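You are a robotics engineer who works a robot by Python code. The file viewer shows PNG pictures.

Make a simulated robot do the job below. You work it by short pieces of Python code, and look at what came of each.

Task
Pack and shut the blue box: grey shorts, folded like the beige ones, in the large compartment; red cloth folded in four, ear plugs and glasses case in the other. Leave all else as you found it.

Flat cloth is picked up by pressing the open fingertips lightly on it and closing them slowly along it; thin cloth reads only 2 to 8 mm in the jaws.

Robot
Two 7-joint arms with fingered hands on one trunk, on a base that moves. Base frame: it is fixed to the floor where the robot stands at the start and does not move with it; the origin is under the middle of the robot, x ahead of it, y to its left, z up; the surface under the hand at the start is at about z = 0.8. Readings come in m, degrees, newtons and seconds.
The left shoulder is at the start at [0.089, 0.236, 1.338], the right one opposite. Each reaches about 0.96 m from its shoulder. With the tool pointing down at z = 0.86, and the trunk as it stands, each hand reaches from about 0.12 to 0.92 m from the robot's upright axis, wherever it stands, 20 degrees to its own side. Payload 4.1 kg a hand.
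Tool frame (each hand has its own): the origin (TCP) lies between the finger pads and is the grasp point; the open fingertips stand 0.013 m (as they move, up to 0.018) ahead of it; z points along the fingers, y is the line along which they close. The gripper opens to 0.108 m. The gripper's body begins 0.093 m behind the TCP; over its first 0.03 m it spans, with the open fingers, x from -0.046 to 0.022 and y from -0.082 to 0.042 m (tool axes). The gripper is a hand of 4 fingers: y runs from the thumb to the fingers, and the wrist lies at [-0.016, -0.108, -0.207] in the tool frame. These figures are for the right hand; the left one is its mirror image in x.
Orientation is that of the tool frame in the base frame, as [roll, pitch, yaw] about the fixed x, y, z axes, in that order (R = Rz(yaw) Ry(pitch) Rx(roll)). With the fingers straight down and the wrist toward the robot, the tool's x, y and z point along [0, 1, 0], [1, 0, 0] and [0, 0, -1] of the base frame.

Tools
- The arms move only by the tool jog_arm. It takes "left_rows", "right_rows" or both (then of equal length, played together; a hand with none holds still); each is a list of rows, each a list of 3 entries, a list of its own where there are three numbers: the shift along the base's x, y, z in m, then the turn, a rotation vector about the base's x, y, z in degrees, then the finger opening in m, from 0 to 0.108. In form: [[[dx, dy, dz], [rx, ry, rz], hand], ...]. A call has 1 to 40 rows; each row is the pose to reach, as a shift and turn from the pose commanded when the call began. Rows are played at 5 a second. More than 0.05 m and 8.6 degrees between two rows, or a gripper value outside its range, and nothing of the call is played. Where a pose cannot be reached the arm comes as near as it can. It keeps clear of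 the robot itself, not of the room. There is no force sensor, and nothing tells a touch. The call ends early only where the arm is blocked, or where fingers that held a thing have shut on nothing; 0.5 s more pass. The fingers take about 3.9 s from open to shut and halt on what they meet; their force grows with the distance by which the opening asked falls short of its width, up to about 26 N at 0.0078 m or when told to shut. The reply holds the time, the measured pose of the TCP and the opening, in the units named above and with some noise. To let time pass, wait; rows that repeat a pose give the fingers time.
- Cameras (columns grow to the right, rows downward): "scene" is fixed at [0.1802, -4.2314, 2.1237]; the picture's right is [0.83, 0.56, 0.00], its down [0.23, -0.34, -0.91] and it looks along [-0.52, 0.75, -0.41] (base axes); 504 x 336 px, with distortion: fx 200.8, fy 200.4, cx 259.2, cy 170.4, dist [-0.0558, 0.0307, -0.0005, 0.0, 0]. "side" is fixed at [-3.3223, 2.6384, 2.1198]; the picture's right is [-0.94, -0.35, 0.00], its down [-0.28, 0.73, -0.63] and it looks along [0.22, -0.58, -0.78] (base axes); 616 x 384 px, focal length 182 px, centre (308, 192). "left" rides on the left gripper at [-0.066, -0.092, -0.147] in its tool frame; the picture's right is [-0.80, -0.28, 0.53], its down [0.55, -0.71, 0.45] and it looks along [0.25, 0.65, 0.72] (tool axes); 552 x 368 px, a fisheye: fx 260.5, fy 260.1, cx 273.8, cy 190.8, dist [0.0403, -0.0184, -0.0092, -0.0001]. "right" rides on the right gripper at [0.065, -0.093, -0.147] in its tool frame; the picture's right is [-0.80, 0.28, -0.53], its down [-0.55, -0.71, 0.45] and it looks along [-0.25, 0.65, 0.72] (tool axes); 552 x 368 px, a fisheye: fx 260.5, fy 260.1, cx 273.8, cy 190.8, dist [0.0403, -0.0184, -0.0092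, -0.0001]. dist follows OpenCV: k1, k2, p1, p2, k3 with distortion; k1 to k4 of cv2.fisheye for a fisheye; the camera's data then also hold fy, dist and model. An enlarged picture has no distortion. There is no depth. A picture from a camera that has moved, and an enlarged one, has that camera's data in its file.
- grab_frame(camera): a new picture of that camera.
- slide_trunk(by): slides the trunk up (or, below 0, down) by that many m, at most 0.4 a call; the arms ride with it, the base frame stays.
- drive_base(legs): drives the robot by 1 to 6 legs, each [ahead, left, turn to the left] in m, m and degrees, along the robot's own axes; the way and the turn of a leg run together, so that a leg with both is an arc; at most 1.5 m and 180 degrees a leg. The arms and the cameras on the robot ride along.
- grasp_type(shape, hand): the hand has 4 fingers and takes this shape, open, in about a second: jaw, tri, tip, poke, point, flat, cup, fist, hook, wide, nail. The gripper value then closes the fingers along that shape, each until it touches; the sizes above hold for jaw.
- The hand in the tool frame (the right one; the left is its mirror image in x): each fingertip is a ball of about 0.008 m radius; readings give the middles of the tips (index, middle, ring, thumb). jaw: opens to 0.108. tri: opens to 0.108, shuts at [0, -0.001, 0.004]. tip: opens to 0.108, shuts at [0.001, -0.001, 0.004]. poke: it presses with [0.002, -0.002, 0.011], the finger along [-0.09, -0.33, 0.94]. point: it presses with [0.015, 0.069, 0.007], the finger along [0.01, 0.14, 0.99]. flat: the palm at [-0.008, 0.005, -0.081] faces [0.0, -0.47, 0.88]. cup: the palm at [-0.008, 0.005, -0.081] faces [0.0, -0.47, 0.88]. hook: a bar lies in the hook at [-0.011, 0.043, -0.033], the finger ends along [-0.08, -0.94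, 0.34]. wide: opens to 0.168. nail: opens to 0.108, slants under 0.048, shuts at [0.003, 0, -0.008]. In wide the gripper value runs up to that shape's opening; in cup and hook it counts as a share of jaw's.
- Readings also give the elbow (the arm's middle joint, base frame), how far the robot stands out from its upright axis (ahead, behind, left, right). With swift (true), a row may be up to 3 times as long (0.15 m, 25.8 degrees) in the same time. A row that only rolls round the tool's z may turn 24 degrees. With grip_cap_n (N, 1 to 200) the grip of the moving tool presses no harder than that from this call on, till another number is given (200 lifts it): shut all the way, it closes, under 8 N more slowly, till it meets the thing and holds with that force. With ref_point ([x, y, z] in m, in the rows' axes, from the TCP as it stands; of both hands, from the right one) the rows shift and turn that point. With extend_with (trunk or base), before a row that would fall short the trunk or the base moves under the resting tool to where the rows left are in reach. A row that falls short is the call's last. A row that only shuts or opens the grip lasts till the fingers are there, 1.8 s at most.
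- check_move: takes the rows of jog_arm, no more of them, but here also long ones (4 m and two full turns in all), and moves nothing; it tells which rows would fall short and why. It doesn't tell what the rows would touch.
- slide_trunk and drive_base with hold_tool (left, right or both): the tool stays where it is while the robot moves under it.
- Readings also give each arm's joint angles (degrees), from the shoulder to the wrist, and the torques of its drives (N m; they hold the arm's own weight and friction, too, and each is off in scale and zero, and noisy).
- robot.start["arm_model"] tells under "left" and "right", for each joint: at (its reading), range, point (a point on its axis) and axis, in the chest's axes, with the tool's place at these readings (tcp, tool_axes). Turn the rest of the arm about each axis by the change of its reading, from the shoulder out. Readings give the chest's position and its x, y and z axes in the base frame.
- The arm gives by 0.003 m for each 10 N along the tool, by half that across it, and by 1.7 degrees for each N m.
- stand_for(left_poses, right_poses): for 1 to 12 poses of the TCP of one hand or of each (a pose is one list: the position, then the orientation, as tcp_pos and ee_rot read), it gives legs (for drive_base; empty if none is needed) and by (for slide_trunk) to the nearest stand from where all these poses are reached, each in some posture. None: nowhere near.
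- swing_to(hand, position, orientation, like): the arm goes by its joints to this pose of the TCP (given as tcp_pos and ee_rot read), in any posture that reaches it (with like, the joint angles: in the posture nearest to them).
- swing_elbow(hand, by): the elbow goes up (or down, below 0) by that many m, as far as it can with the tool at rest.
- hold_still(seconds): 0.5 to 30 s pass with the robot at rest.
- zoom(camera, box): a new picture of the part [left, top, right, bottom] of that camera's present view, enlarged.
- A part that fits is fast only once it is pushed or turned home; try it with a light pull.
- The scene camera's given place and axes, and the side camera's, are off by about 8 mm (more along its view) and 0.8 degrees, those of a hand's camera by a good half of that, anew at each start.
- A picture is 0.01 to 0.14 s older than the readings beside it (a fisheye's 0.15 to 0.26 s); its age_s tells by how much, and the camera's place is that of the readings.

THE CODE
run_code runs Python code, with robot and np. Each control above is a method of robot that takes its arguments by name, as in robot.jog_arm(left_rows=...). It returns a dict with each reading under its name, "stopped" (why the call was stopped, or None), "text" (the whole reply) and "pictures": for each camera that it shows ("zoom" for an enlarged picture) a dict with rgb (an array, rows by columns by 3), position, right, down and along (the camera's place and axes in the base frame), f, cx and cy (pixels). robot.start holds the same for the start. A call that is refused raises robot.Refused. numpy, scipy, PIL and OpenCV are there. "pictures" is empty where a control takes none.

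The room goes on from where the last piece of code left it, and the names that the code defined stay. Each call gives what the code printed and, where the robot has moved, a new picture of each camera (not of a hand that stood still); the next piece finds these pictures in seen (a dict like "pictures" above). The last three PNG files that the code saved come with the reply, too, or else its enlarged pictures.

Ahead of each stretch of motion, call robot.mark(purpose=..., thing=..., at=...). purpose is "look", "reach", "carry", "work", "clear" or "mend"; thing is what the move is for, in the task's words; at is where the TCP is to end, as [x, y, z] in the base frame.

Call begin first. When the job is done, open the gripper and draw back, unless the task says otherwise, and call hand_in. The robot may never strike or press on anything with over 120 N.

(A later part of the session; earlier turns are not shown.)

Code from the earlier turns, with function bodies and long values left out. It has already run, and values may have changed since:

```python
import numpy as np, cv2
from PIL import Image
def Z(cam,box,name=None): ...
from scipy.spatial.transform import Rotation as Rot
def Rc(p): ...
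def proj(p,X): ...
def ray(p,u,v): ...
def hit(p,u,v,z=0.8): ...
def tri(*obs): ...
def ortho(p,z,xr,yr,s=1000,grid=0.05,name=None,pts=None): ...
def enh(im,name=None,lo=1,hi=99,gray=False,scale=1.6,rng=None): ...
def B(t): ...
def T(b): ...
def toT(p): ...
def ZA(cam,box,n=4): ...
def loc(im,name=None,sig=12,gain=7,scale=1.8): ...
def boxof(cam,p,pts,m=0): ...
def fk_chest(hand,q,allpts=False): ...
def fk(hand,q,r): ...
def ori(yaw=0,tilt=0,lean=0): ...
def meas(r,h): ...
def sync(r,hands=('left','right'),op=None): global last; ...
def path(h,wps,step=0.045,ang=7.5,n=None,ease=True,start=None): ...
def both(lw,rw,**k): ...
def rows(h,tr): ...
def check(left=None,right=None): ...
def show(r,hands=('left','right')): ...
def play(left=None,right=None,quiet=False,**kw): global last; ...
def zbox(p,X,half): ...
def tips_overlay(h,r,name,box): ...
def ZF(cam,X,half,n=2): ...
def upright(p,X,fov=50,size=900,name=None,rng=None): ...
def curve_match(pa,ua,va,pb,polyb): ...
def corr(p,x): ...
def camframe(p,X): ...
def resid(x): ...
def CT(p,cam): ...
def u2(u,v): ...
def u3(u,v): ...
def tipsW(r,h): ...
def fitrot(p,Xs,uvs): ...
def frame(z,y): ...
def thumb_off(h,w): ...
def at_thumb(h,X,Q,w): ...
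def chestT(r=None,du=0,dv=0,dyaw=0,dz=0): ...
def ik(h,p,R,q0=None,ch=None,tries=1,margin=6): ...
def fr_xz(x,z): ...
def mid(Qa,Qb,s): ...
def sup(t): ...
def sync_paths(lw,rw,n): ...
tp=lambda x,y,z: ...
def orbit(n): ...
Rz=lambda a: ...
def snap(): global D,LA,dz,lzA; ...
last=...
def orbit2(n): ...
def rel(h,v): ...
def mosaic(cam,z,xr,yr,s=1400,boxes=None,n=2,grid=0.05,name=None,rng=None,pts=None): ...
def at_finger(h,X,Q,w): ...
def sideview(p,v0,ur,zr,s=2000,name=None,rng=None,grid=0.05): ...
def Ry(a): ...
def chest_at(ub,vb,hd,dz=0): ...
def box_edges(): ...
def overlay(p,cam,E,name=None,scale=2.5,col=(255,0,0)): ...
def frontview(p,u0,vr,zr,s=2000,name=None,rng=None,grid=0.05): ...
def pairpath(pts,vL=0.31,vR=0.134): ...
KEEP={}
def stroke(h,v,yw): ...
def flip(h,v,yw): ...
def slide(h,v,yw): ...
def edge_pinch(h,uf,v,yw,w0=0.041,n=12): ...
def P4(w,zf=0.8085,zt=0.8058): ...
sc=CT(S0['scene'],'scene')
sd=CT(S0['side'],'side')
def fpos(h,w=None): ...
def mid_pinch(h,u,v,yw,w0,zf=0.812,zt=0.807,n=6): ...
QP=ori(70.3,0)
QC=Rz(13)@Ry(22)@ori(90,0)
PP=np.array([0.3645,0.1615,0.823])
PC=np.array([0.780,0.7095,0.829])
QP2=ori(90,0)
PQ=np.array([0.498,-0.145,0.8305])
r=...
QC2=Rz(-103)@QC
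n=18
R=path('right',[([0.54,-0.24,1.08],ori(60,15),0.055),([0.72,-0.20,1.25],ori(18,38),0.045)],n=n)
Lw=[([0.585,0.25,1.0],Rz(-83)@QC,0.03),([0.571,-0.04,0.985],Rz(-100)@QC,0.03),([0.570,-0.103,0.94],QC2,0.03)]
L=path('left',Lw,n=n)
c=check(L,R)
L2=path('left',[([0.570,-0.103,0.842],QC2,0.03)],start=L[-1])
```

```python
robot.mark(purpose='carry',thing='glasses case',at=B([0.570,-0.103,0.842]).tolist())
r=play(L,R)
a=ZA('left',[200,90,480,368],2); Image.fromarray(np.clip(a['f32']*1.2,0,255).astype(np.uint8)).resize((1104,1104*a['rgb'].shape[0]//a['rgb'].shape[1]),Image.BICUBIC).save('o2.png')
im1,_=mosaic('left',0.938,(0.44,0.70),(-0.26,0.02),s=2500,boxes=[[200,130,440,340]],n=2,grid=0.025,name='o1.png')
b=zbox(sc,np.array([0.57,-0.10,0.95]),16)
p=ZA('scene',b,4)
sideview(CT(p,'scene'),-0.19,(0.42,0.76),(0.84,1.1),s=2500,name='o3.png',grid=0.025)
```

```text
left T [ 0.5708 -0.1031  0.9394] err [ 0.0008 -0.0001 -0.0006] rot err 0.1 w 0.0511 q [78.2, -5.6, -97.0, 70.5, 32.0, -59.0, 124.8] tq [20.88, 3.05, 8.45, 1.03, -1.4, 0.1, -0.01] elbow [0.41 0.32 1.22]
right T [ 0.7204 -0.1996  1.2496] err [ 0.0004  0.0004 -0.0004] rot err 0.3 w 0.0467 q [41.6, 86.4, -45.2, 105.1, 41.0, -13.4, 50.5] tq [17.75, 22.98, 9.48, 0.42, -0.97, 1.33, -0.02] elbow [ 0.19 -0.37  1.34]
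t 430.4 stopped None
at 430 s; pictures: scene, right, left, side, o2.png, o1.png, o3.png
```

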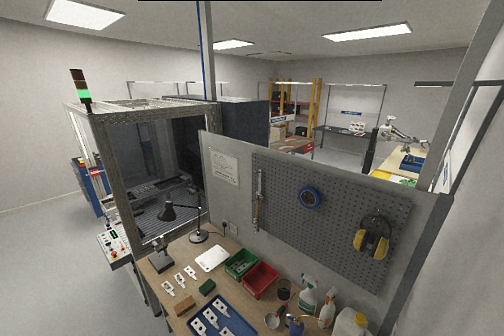

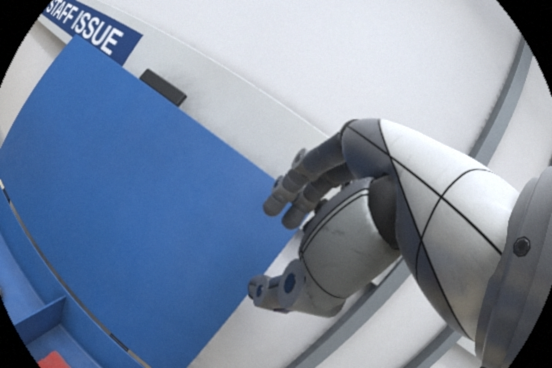

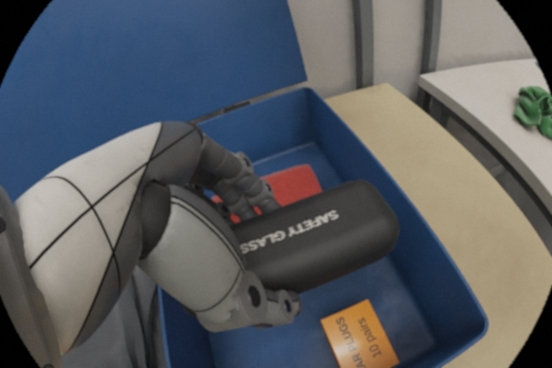

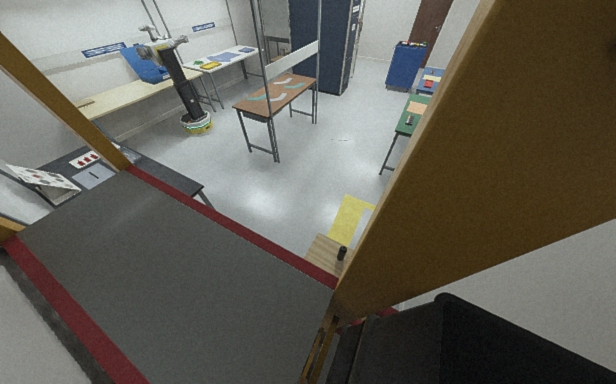

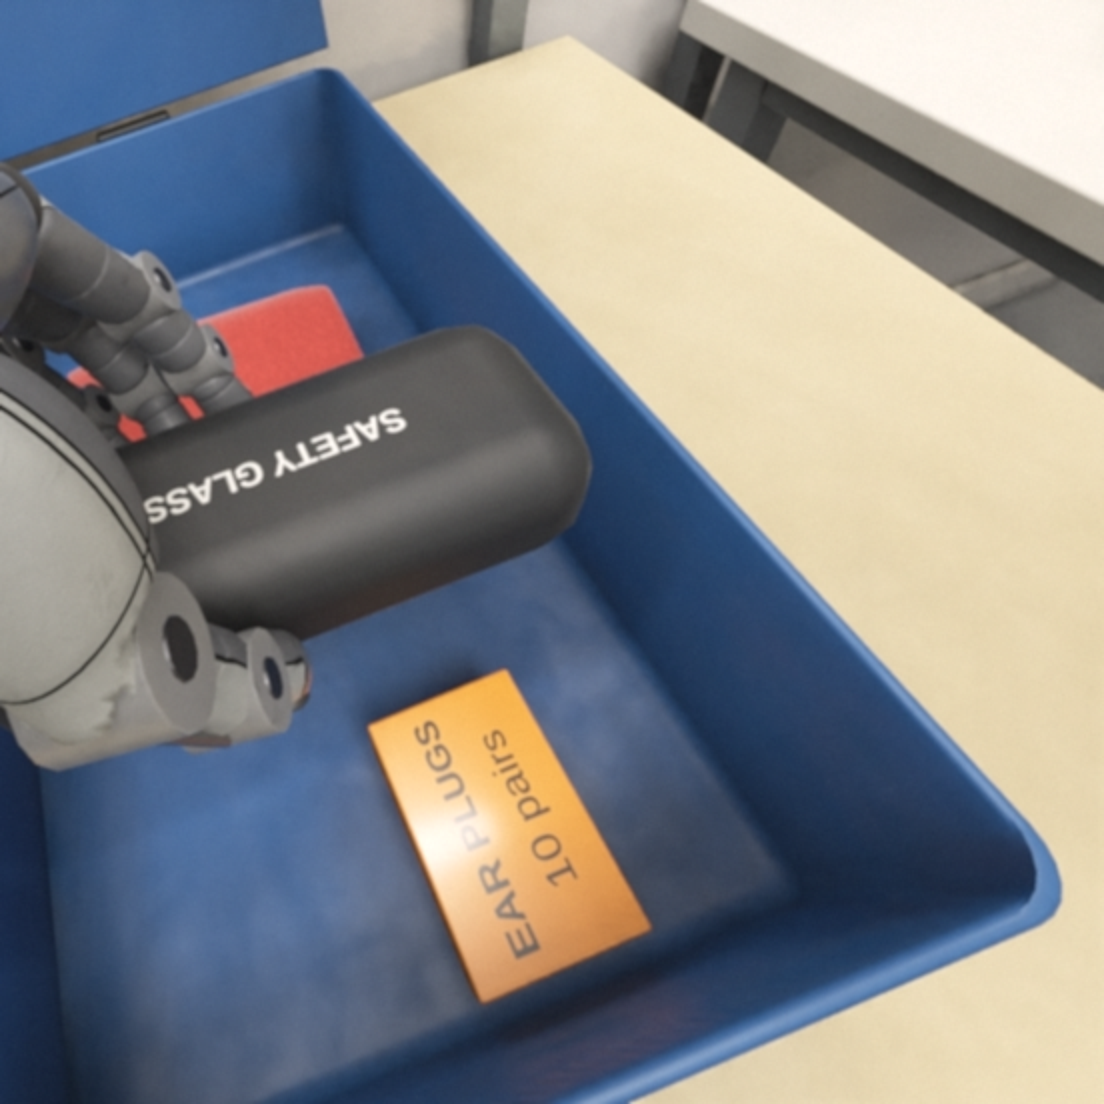

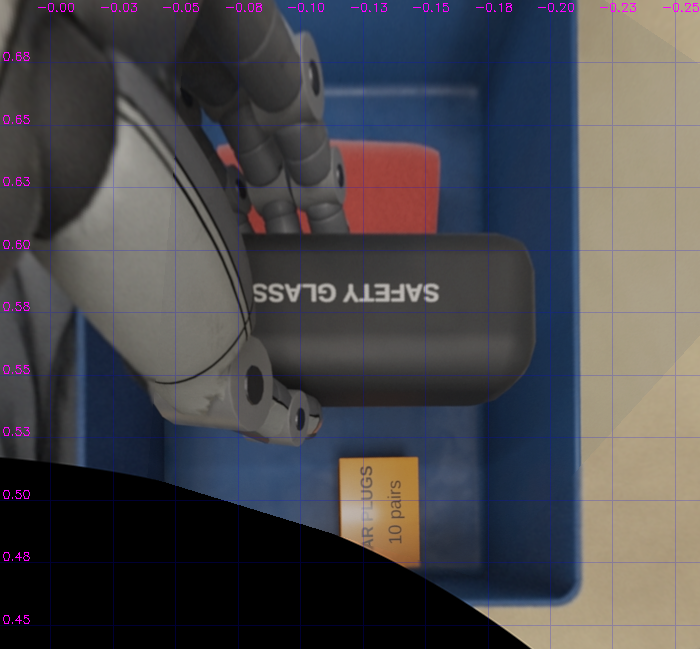

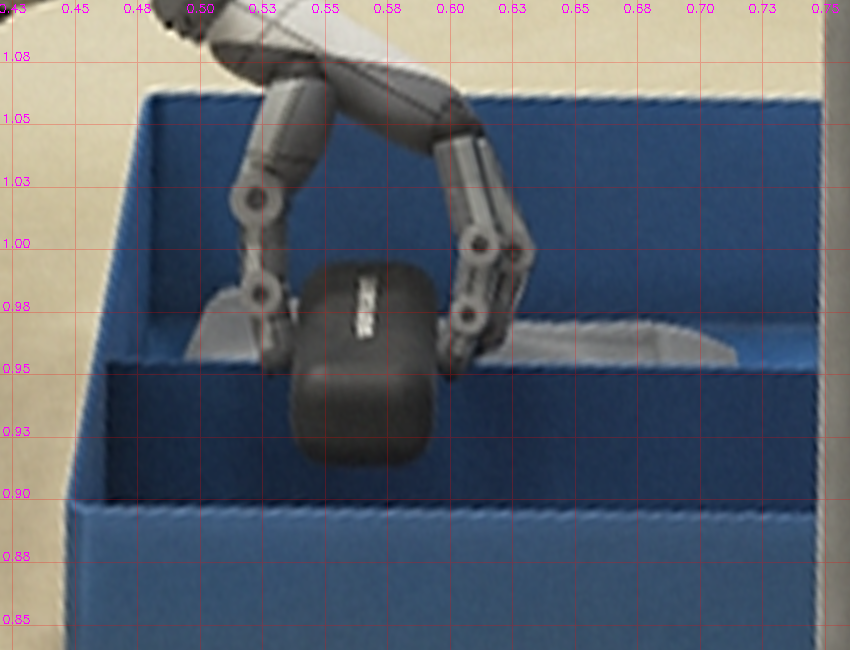

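```python
PD=np.array([0.572,-0.102,0.842])
L=path('left',[(PD+[0,0,0.03],QC2,0.03),(PD,QC2,0.03)],n=7)
r=play(L,None)
print(r['left_fingertips'])
a=ZA('left',[200,90,480,368],2); Image.fromarray(np.clip(a['f32']*1.2,0,255).astype(np.uint8)).resize((1104,1104*a['rgb'].shape[0]//a['rgb'].shape[1]),Image.BICUBIC).save('o2.png')
```

```text
left T [ 0.5726 -0.102   0.8421] err [0.0006 0.     0.0001] rot err 0.2 w 0.0504 q [68.9, -12.5, -104.0, 53.2, 26.6, -48.2, 125.7] tq [19.1, 0.55, 7.23, 0.84, -1.05, 0.05, -0.04] elbow [0.37 0.3  1.16]
t 432.3 stopped None
[[-0.0079, 0.0323, 0.0049], [0.0098, 0.0319, 0.004], [0.0271, 0.0324, -0.0001], [0.004, -0.0374, 0.0035]]
at 432 s; pictures: scene, left, side, o2.png
```

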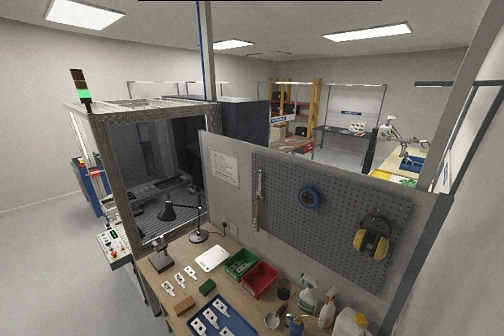

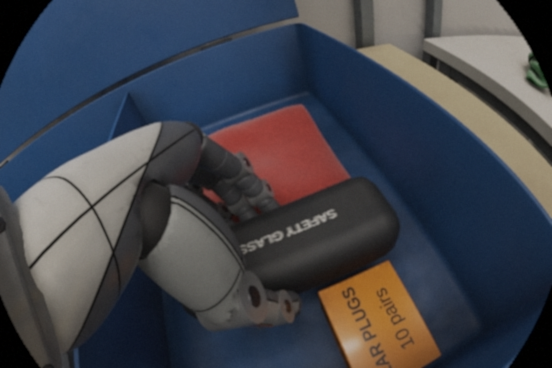

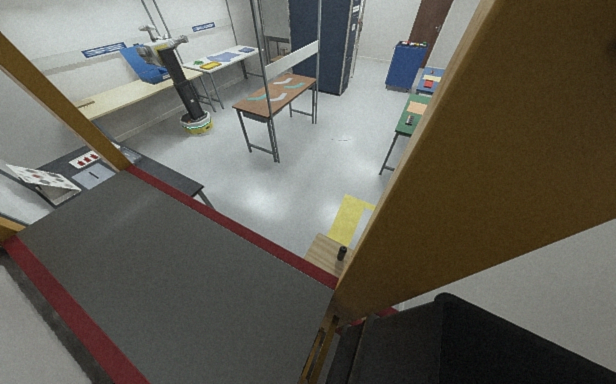

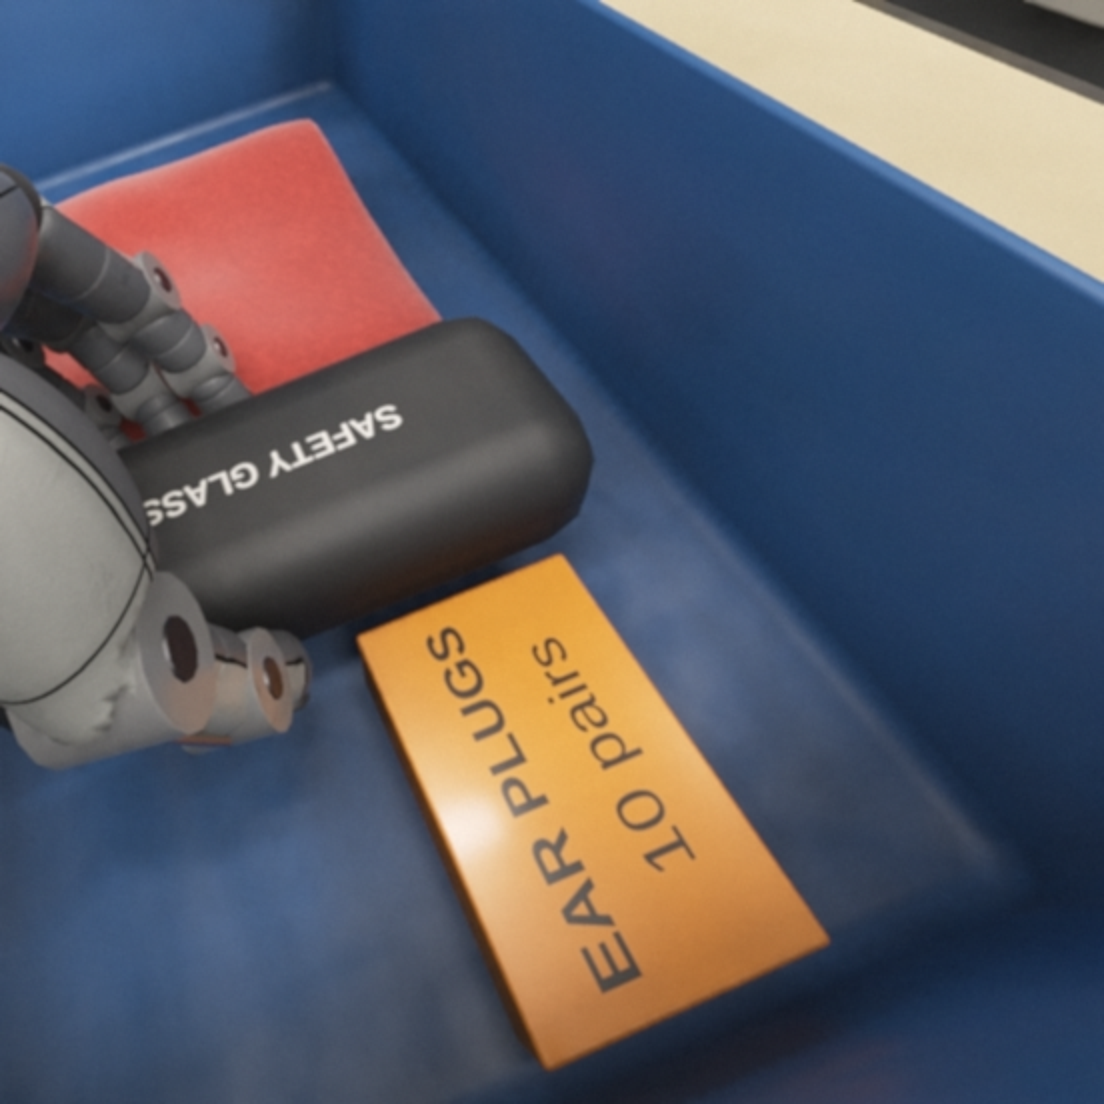

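```python
L=[[PD+[-0.002,0,-0.001],QC2,0.058],[PD+[-0.004,0,-0.001],QC2,0.066],[PD+[-0.006,0,0],QC2,0.072],[PD+[-0.006,0,0.002],QC2,0.072]]
L+=path('left',[(PD+[-0.006,0.008,0.06],QC2,0.072),([0.555,-0.06,0.975],QC2,0.072)],start=L[-1],n=6)
c=check(L,None)
if 'every row' in c['text']:
    robot.mark(purpose='clear',thing='glasses case',at=B(L[-1][0]).tolist())
    r=play(L,None)
    a=ZA('left',[200,110,480,368],2); Image.fromarray(np.clip(a['f32']*1.2,0,255).astype(np.uint8)).resize((1104,1104*a['rgb'].shape[0]//a['rgb'].shape[1]),Image.BICUBIC).save('o2.png')
    t2=ZA('right',[125,50,205,125],4); KEEP['tabR2']=t2; t1=KEEP['tabR']
    print(t1['rgb'].shape,t2['rgb'].shape,CT(t1,'right')['position'],CT(t2,'right')['position'])
    H=max(t1['rgb'].shape[0],t2['rgb'].shape[0])
    Image.fromarray(np.hstack([np.pad(x['rgb'],((0,H-x['rgb'].shape[0]),(0,0),(0,0))) for x in (t1,t2)])).save('o1.png')
```

```text
CHECK every row is in reach
left fingertips at the last pose, as now bent (base frame): [[0.574, -0.14, 0.973], [0.576, -0.123, 0.968], [0.578, -0.106, 0.965], [0.507, -0.12, 0.971]]
left T [ 0.555  -0.0599  0.9748] err [ 0.      0.0001 -0.0002] rot err 0.1 w 0.0729 q [79.3, 3.2, -95.1, 86.4, 30.5, -65.8, 127.5] tq [20.7, 3.57, 9.64, 1.74, -1.31, 0.0, -0.09] elbow [0.44 0.37 1.24]
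t 434.8 stopped None
(552, 552, 3) (552, 552, 3) [0.52368225 0.14687967 1.13217041] [ 0.54484796 -0.18877991  1.30810047]
at 435 s; pictures: scene, left, side, o2.png, o1.png
```

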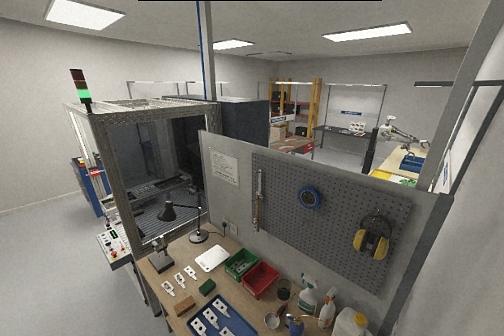

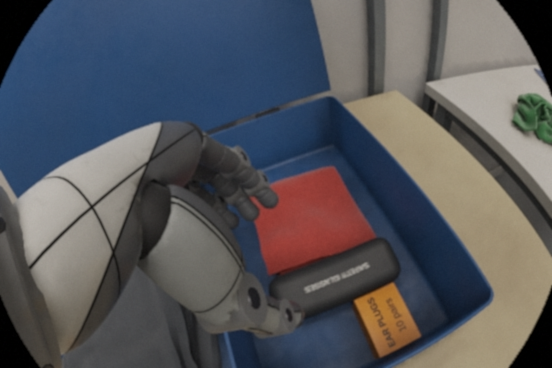

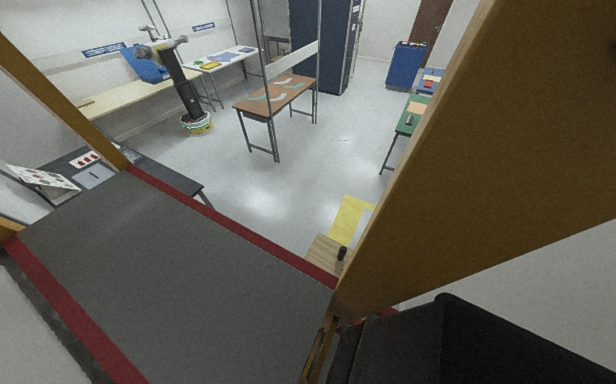

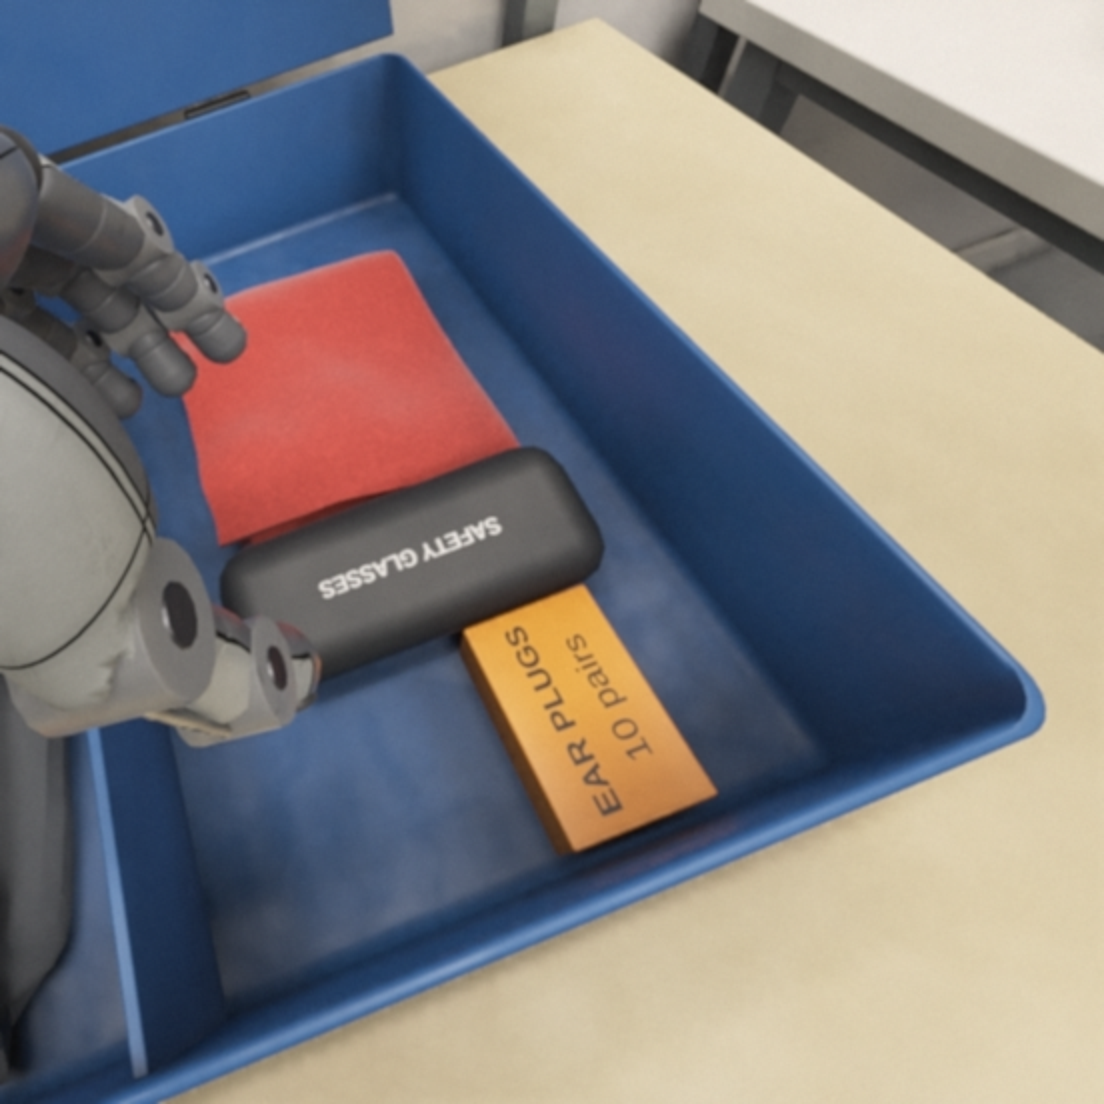

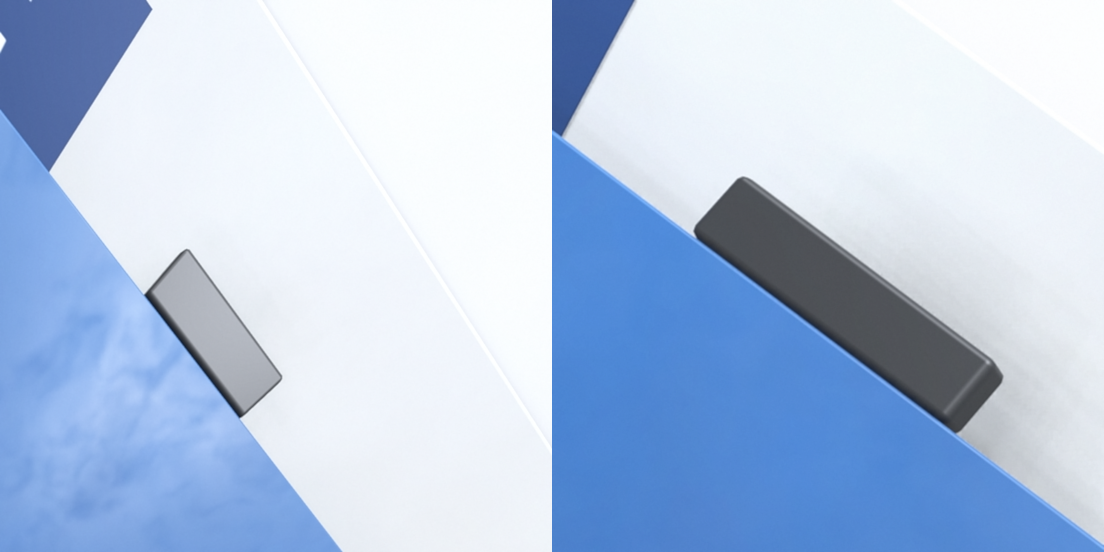

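```python
q1=CT(t1,'right'); q2=CT(t2,'right')
def tri2(obs):
    A=np.zeros((3,3)); b=np.zeros(3); rs=[]
    for q,(u,v) in obs:
        d=ray(q,u,v); d=d/np.linalg.norm(d); o=np.array(q['position']); M=np.eye(3)-np.outer(d,d); A+=M; b+=M@o; rs.append((o,d))
    X=np.linalg.solve(A,b); return X.round(4),[round(float(np.linalg.norm(np.cross(X-o,d))),4) for o,d in rs]
for nm,a_,b_ in [('top-left',(187,250),(743-552,178)),('top-right',(282,377),(990-552,360)),('base-left',(148,292),(696-552,231)),('base-right',(243,415),(946-552,418))]:
    print(nm,tri2([(q1,a_),(q2,b_)]))
print('back top right', ray(q2,1003-552,378))
# wall sign
print('sign corner',tri2([(q1,(152,9)),(q2,(640-552,0))]))
pr=robot.grab_frame(camera='right')['pictures']['right']
h1=ZA('right',[60,300,150,368],3); h2=ZA('left',[230,80,350,140],3)
b=zbox(sd,np.array([0.86,0.08,1.1]),36); p2=ZA('side',b,4)
Image.fromarray(p2['rgb']).resize((1232,768),Image.BICUBIC).save('o3.png')
b=zbox(sc,np.array([0.85,0.08,1.1]),34); p=ZA('scene',b,4)
Image.fromarray(p['rgb']).resize((1008,672),Image.BICUBIC).save('o2.png')
Image.fromarray(np.hstack([cv2.resize(x['rgb'],(int(x['rgb'].shape[1]*460/x['rgb'].shape[0]),460)) for x in (h1,h2)])).save('o1.png'); print(h1['rgb'].shape,h2['rgb'].shape)
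```

```text
top-left (array([0.9085, 0.1308, 1.2874]), [0.0024, 0.0024])
top-right (array([0.9088, 0.0352, 1.2883]), [0.0025, 0.0025])
base-left (array([0.9041, 0.1319, 1.2668]), [0.0028, 0.0028])
base-right (array([0.9036, 0.0341, 1.2673]), [0.0026, 0.0026])
back top right [ 0.85841038  0.50985693 -0.05636969]
sign corner (array([0.9313, 0.2202, 1.319 ]), [0.0122, 0.0122])
(552, 552, 3) (552, 552, 3)
at 435 s; pictures: o3.png, o2.png, o1.png
```

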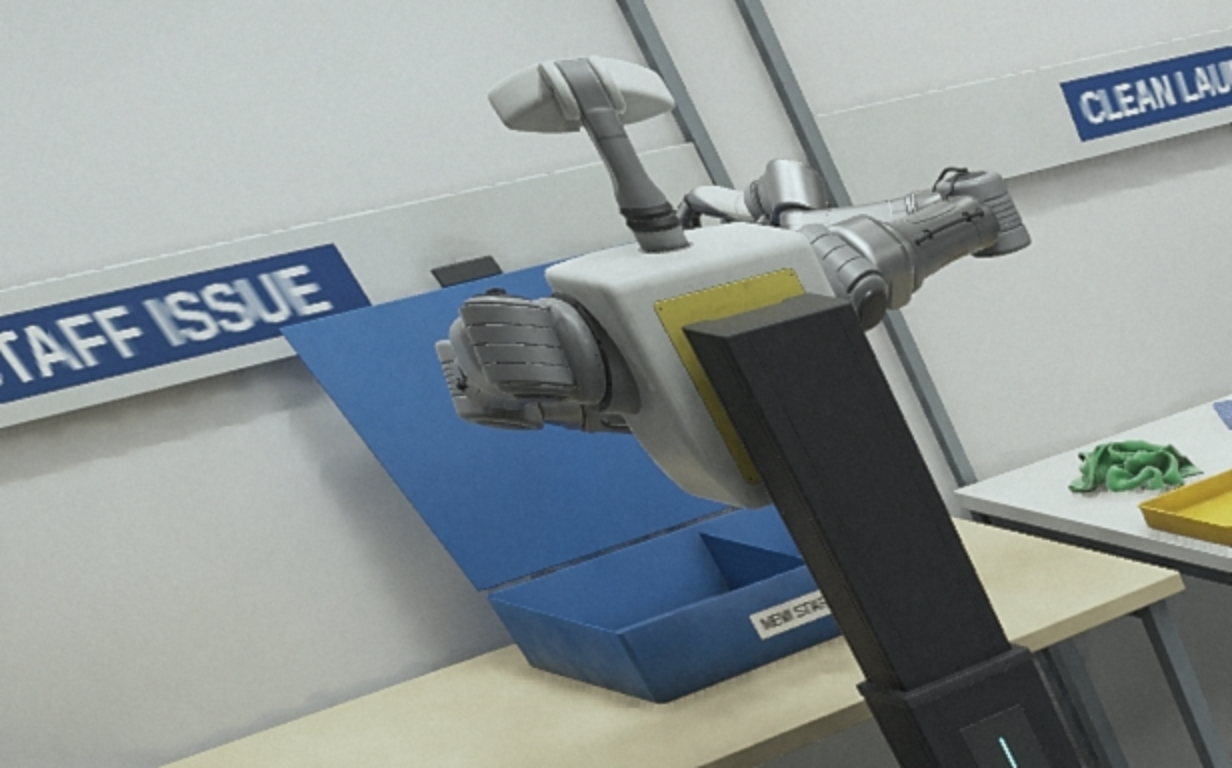

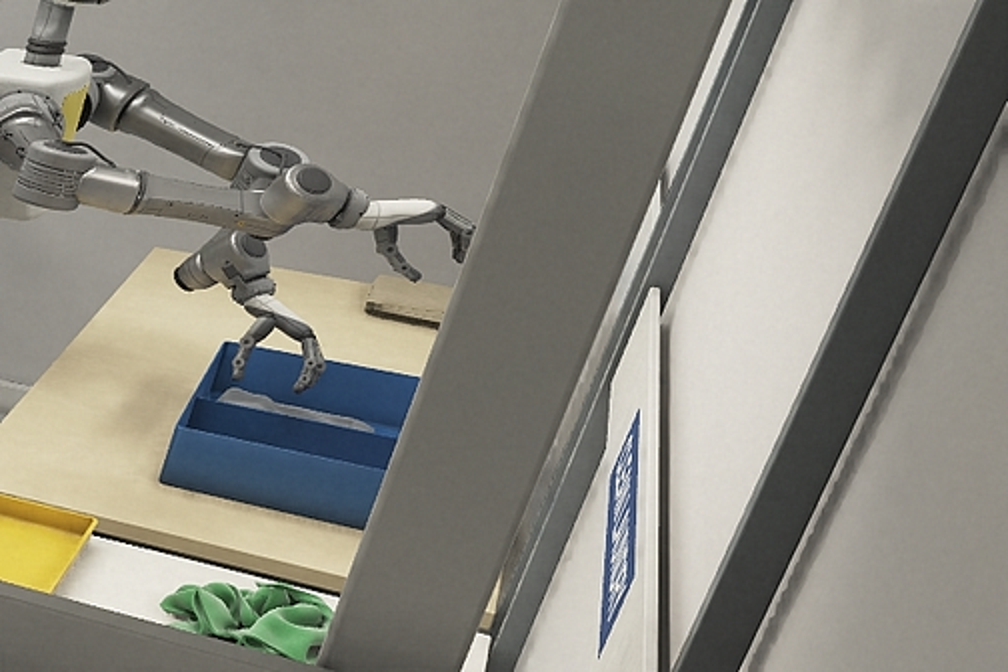

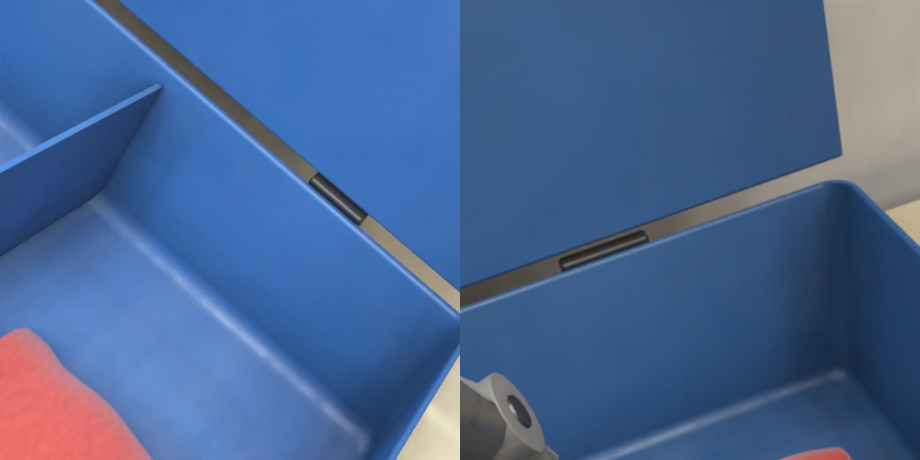

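```python
t3=ZA('right',[100,10,190,95],4); q3=CT(t3,'right')
Image.fromarray(np.hstack([t3['rgb'],t1['rgb']])).save('o1.png')
Image.fromarray(np.hstack([h1['rgb'],h2['rgb']])).save('o2.png')
g=t3['rgb'].astype(int); m=((g[...,2]-g[...,0])>35)&(g[...,2]<170)&(g[...,1]<110)
ys,xs=np.nonzero(m[:300]); i=np.argmax(xs); print(xs[i],ys[i])
```

```text
311 242
at 435 s; pictures: o1.png, o2.png
```

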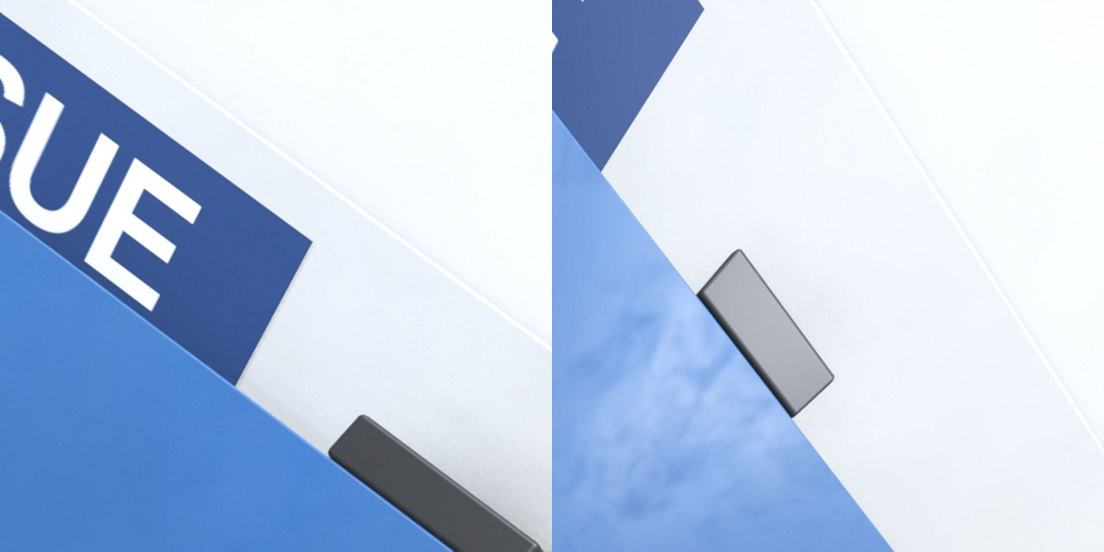

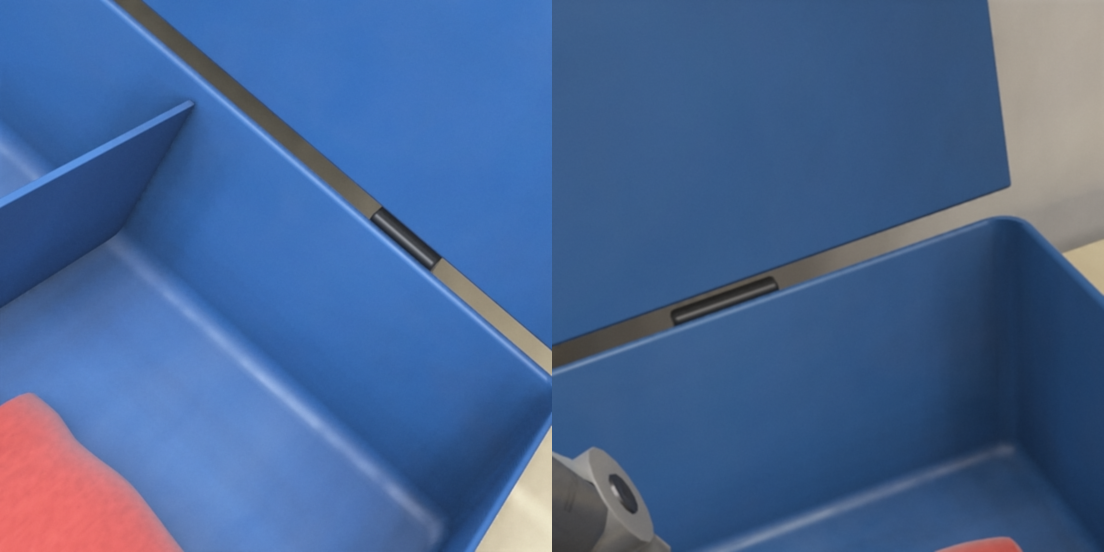

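```python
print('sign',tri2([(q1,(152,9)),(q3,(312,242))]))
a1=CT(h1,'right'); a2=CT(h2,'left')
print('hinge L end',tri2([(a1,(376,212)),(a2,(672-552,317))]))
print('hinge R end',tri2([(a1,(437,263)),(a2,(778-552,283))]))
# board top edge in both, on the sign's plane
S=tri2([(q1,(152,9)),(q3,(312,242))])[0]
def hitu(q,u,v,U):
    d=ray(q,u,v); o=np.array(q['position']); return (o+d*(U-o[0])/d[0]).round(4)
print(hitu(q1,400,230,S[0]),hitu(q3,400,240,S[0]))
# tab thickness from the right end face
for px in [(990-552,360),(1003-552,378),(946-552,418),(957-552,432)]:
    d=ray(q2,*px); o=np.array(q2['position']); print((o+d*(0.0345-o[1])/d[1]).round(4))
pl=robot.grab_frame(camera='left')['pictures']['left']
print('lid corner low right', hit(a2,1010-552,186,0.917).round(4), hit(a2,1010-552,186,0.92).round(4))
```

```text
sign (array([0.9462, 0.2283, 1.3357]), [0.0026, 0.0026])
hinge L end (array([ 0.8081, -0.0982,  0.9173]), [0.0026, 0.0026])
hinge R end (array([ 0.8099, -0.1373,  0.9152]), [0.0021, 0.0021])
[0.9462 0.0467 1.3623] [0.9462 0.1882 1.3579]
[0.9101 0.0345 1.2861]
[0.9208 0.0345 1.2834]
[0.9066 0.0345 1.2647]
[0.9152 0.0345 1.2623]
lid corner low right [ 0.8187 -0.2271  0.917 ] [ 0.8139 -0.2249  0.92  ]
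at 435 s; pictures: none, as the robot has not moved
```

```python
HG=np.array([0.812,0.0,0.912]); VT=0.088
def er(th): t=np.radians(th); return np.array([-np.cos(t),0,np.sin(t)])
def en(th): t=np.radians(th); return np.array([np.sin(t),0,np.cos(t)])
def Qlid(t,ln):
    return ori(0,t)@Rot.from_euler('y',ln,degrees=True).as_matrix()
def lidpose(th,ln_end=0,rf=None,nf=0.0175,w=None):
    t=np.interp(th,[0,30,60,92,104.5],[60,46,34,28,38])
    w=np.interp(th,[0,92,98,104.5],[0.02,0.02,0.04,0.06]) if w is None else w
    phi=np.radians(t-(90-th))
    if rf is None: rf=min(0.373,0.376+(w+0.0155)*np.sin(phi))
    F=HG+rf*er(th)+nf*en(th)+[0,VT,0]
    return at_finger('right',F,Qlid(t,ln_end*np.interp(th,[0,60,92],[1,1,0])),float(w))
print(Qlid(0,15)[:,2])
Q0=ori(0,38)
A1=at_finger('right',[0.922,VT,1.32],Q0,0.06); A2=at_finger('right',[0.9315,VT,1.272],Q0,0.06)
Rapp=path('right',[([0.80,-0.02,1.30],ori(6,38),0.06),A1],n=14)
Rdn=path('right',[at_finger('right',[0.931,VT,1.30],Q0,0.06),A2],start=A1,n=4)
ths=list(np.linspace(104.5,92,8))+[89,85,80,75,70,65,60,55,50,45,40,35,30,25,20,16,12]
Lrest=path('left',[([0.50,0.25,1.02],mid(QC2,ori(-20,12),0.55),0.072),([0.43,0.55,1.0],ori(-20,12),0.072)],n=17)
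for ln in (0,15,-15):
    arc=[lidpose(t,ln) for t in ths+[8,4,0]]
    Rs=Rapp[3::5]+[A1,A2]+arc[::2]+[arc[-1]]
    print(ln); c=check([Lrest[min(16,5*i+4)] for i in range(len(Rs))],Rs)
    q=None
    for x in Rs[2::3]+[Rs[-1]]:
        o=ik('right',x[0],x[1],q0=q); q=o[0]; print('   ',x[0].round(3),o)
```

```text
[ 0.          0.25881905 -0.96592583]
0
CHECK every row is in reach
left fingertips at the last pose, as now bent (base frame): [[0.528, 0.466, 1.005], [0.537, 0.483, 1.005], [0.545, 0.498, 1.009], [0.458, 0.517, 0.988]]
right fingertips at the last pose, as now bent (base frame): [[0.469, 0.04, 0.941], [0.466, 0.021, 0.94], [0.462, 0.005, 0.942], [0.436, 0.032, 0.888]]
    [0.89  0.088 1.3  ] (array([ 72.,  36., -52.,  78.,  13., -57.,  64.]), np.float64(0.0), np.float64(0.0), array([ 0.43, -0.13,  1.27]))
    [0.89  0.088 1.248] (array([ 66.,  33., -49.,  77.,   7., -55.,  63.]), np.float64(0.0), np.float64(0.0), array([ 0.43, -0.12,  1.23]))
    [0.834 0.088 1.276] (array([ 71.,  41., -54.,  91.,  23., -68.,  65.]), np.float64(0.0), np.float64(0.0), array([ 0.42, -0.16,  1.29]))
    [0.684 0.088 1.262] (array([ 66.,  53., -59., 124.,  17., -84.,  80.]), np.float64(0.0), np.float64(0.0), array([ 0.38, -0.24,  1.28]))
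    [0.523 0.088 1.155] (array([  7.,  -8., -28., 138., -34., -71.,  14.]), np.float64(0.013), np.float64(1.4), array([0.13, 0.06, 0.95]))
    [0.448 0.088 0.992] (array([-10.,  31., -48., 121., -79., -51.,  90.]), np.float64(0.0), np.float64(0.0), array([ 0.01, -0.18,  0.99]))
    [0.441 0.088 0.916] (array([ -4.,  35., -58., 104., -93., -62., 114.]), np.float64(0.0), np.float64(0.0), array([ 0.04, -0.21,  1.  ]))
15
CHECK every row is in reach
left fingertips at the last pose, as now bent (base frame): [[0.528, 0.466, 1.005], [0.537, 0.483, 1.005], [0.545, 0.498, 1.009], [0.458, 0.517, 0.988]]
right fingertips at the last pose, as now bent (base frame): [[0.467, 0.04, 0.942], [0.468, 0.021, 0.939], [0.468, 0.004, 0.939], [0.437, 0.032, 0.887]]
    [0.89  0.088 1.3  ] (array([ 72.,  36., -52.,  78.,  13., -57.,  64.]), np.float64(0.0), np.float64(0.0), array([ 0.43, -0.13,  1.27]))
    [0.89  0.088 1.248] (array([ 66.,  33., -49.,  77.,   7., -55.,  63.]), np.float64(0.0), np.float64(0.0), array([ 0.43, -0.12,  1.23]))
    [0.834 0.088 1.276] (array([ 71.,  41., -54.,  91.,  23., -68.,  65.]), np.float64(0.0), np.float64(0.0), array([ 0.42, -0.16,  1.29]))
    [0.684 0.087 1.262] (array([ 52.,  47., -41., 124.,  17., -79.,  70.]), np.float64(0.0), np.float64(0.0), array([ 0.36, -0.23,  1.2 ]))
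    [0.523 0.087 1.155] (array([  97.,   61., -141.,  138.,  -33.,  -85.,  151.]), np.float64(0.022), np.float64(2.4), array([ 0.37, -0.24,  1.43]))
    [0.448 0.087 0.992] (array([ 14.,  54., -76., 121., -75., -66., 120.]), np.float64(0.0), np.float64(0.0), array([ 0.15, -0.3 ,  1.09]))
    [0.441 0.087 0.916] (array([  4.,  46., -66., 104., -94., -60., 134.]), np.float64(0.0), np.float64(0.0), array([ 0.09, -0.27,  1.04]))
-15
CHECK every row is in reach
left fingertips at the last pose, as now bent (base frame): [[0.528, 0.466, 1.005], [0.537, 0.483, 1.005], [0.545, 0.498, 1.009], [0.458, 0.517, 0.988]]
right fingertips at the last pose, as now bent (base frame): [[0.471, 0.04, 0.94], [0.464, 0.022, 0.941], [0.456, 0.007, 0.946], [0.435, 0.033, 0.888]]
    [0.89  0.088 1.3  ] (array([ 72.,  36., -52.,  78.,  13., -57.,  64.]), np.float64(0.0), np.float64(0.0), array([ 0.43, -0.13,  1.27]))
    [0.89  0.088 1.248] (array([ 66.,  33., -49.,  77.,   7., -55.,  63.]), np.float64(0.0), np.float64(0.0), array([ 0.43, -0.12,  1.23]))
    [0.834 0.088 1.276] (array([ 71.,  41., -54.,  91.,  23., -68.,  65.]), np.float64(0.0), np.float64(0.0), array([ 0.42, -0.16,  1.29]))
    [0.684 0.089 1.262] (array([ 81.,  55., -78., 123.,  20., -90.,  89.]), np.float64(0.0), np.float64(0.0), array([ 0.4 , -0.22,  1.36]))
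    [0.523 0.089 1.155] (array([ 15.,   4., -40., 134., -49., -85.,  25.]), np.float64(0.0), np.float64(0.0), array([ 0.18, -0.01,  0.96]))
    [0.448 0.089 0.992] (array([-10.,  21., -50., 117., -84., -62.,  77.]), np.float64(0.0), np.float64(0.0), array([ 0.01, -0.12,  0.96]))
    [0.441 0.089 0.916] (array([ -8.,  24., -54., 101., -96., -67., 100.]), np.float64(0.0), np.float64(0.0), array([ 0.02, -0.14,  0.97]))
at 435 s; pictures: scene, side
```

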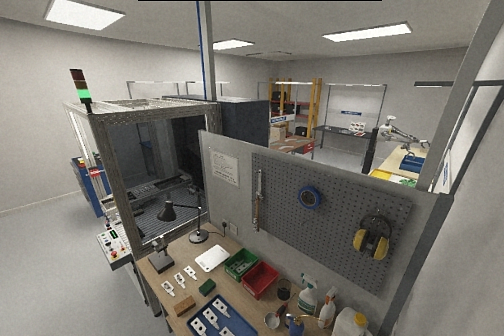

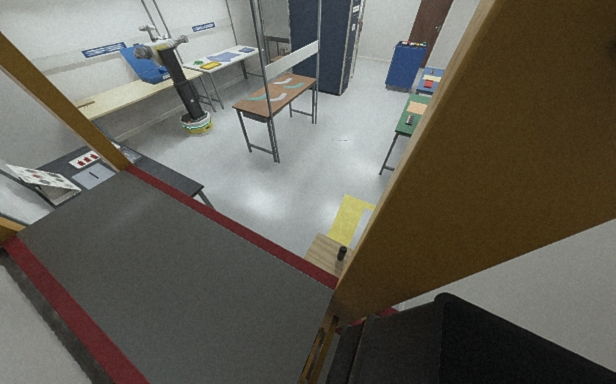

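```python
Rapp=path('right',[([0.80,-0.03,1.30],ori(6,38),0.06),A1],n=17)
c=check(Lrest,Rapp)
if 'every row' in c['text']:
    robot.mark(purpose='reach',thing='lid of the blue box',at=B(A2[0]).tolist())
    r=play(Lrest,Rapp)
    print(np.array([T(x) for x in tipsW(r,'right')]).round(4))
    t4=ZA('right',[170,130,350,330],3); Image.fromarray(t4['rgb']).save('o1.png')
    im2,_=mosaic('left',0.825,(0.42,0.84),(-0.03,0.42),s=1800,boxes=[[330,20,552,240]],n=2,grid=0.05,name='o2.png')
```

```text
CHECK every row is in reach
left fingertips at the last pose, as now bent (base frame): [[0.528, 0.466, 1.005], [0.537, 0.483, 1.005], [0.545, 0.498, 1.009], [0.458, 0.517, 0.988]]
right fingertips at the last pose, as now bent (base frame): [[0.922, -0.015, 1.316], [0.919, -0.034, 1.315], [0.915, -0.051, 1.318], [0.871, -0.021, 1.278]]
left T [0.4303 0.5498 1.0004] err [ 0.0003 -0.0002  0.0004] rot err 0.2 w 0.0729 q [59.5, 96.9, -114.2, 136.0, -31.8, -34.0, 114.5] tq [9.4, 10.06, 6.79, 3.63, -0.64, -0.25, 0.0] elbow [0.16 0.84 1.39]
right T [0.8901 0.088  1.3   ] err [0.0005 0.     0.0002] rot err 0.1 w 0.0587 q [71.9, 37.6, -53.0, 79.6, 13.4, -57.6, 65.3] tq [29.96, 11.23, 8.23, 3.22, -1.66, 0.72, 0.03] elbow [ 0.43 -0.14  1.28]
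t 439.4 stopped None
[[0.9213 0.097  1.3207]
 [0.9224 0.0791 1.3201]
 [0.92   0.0606 1.3222]
 [0.8615 0.0839 1.2738]]
at 439 s; pictures: scene, right, left, side, o1.png, o2.png
```

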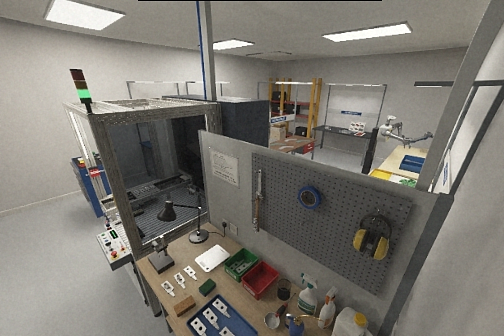

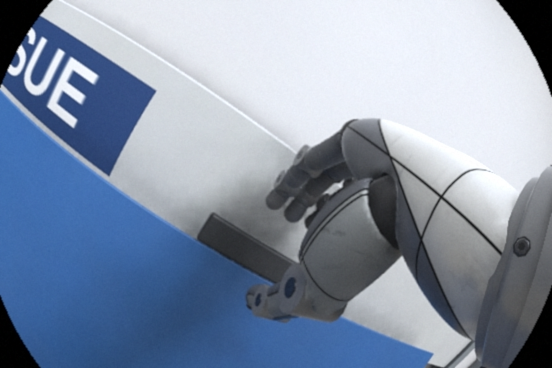

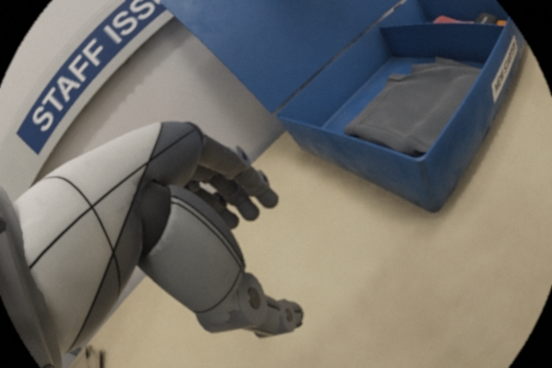

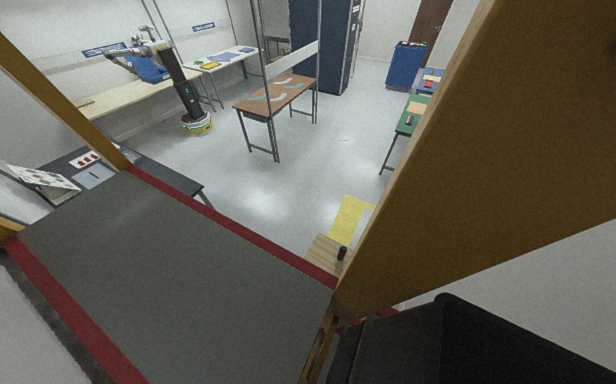

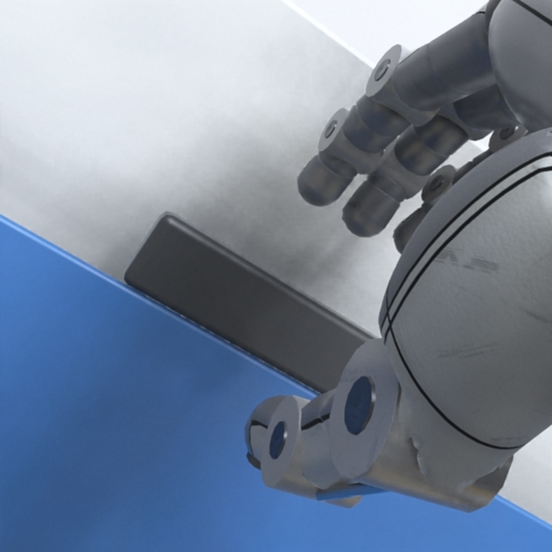

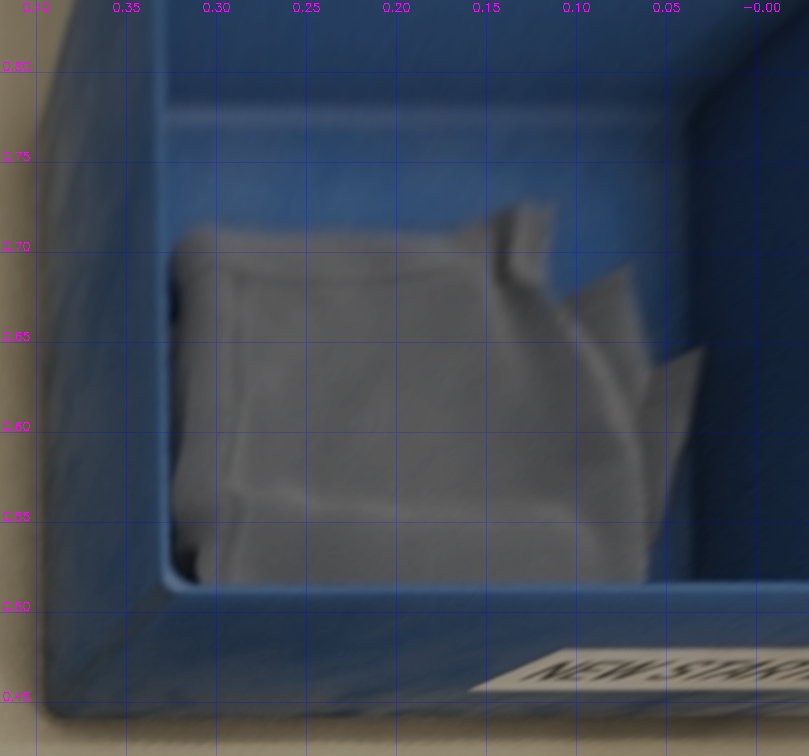

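```python
q4=CT(t4,'right')
print(tri2([(q1,(187,250)),(q2,(743-552,178)),(q4,(166,214))]),tri2([(q2,(743-552,178)),(q4,(166,214))]),tri2([(q1,(187,250)),(q4,(166,214))]))
print(tri2([(q1,(148,292)),(q2,(696-552,231)),(q4,(126,279))]))
t5=ZA('right',[120,60,190,130],3); q5=CT(t5,'right')
g=t5['rgb'].astype(int); m=((g[...,2]-g[...,0])>30)&(g[...,2]<170)&(g[...,1]<110)
ys,xs=np.nonzero(m); i=np.argmax(xs); print(xs[i],ys[i],tri2([(q1,(152,9)),(q3,(312,242)),(q5,(xs[i],ys[i]))]))
print('index tip px',proj(q4,np.array(T(tipsW(last,'right')[0]))))
Rdn=path('right',[at_finger('right',[0.931,VT,1.30],Q0,0.06),A2],n=4)
arc=[lidpose(t,0) for t in ths+[8,4,0]]
print(len(Rdn+arc)); c=check(None,Rdn+arc)
```

```text
(array([0.9096, 0.132 , 1.2875]), [0.0025, 0.0027, 0.0013]) (array([0.9133, 0.133 , 1.2855]), [0.0005, 0.0005]) (array([0.9063, 0.1328, 1.2888]), [0.0009, 0.0009])
(array([0.9037, 0.132 , 1.2665]), [0.0029, 0.0027, 0.0007])
316 279 (array([0.9461, 0.2287, 1.3356]), [0.0025, 0.0026, 0.0006])
index tip px [323.0769287  180.13017311]
32
CHECK every row is in reach
right fingertips at the last pose, as now bent (base frame): [[0.472, 0.04, 0.946], [0.47, 0.022, 0.946], [0.465, 0.003, 0.948], [0.432, 0.032, 0.882]]
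at 439 s; pictures: scene, side, 1480_zoom.png, 1481_zoom.png, 1482_zoom.png
```

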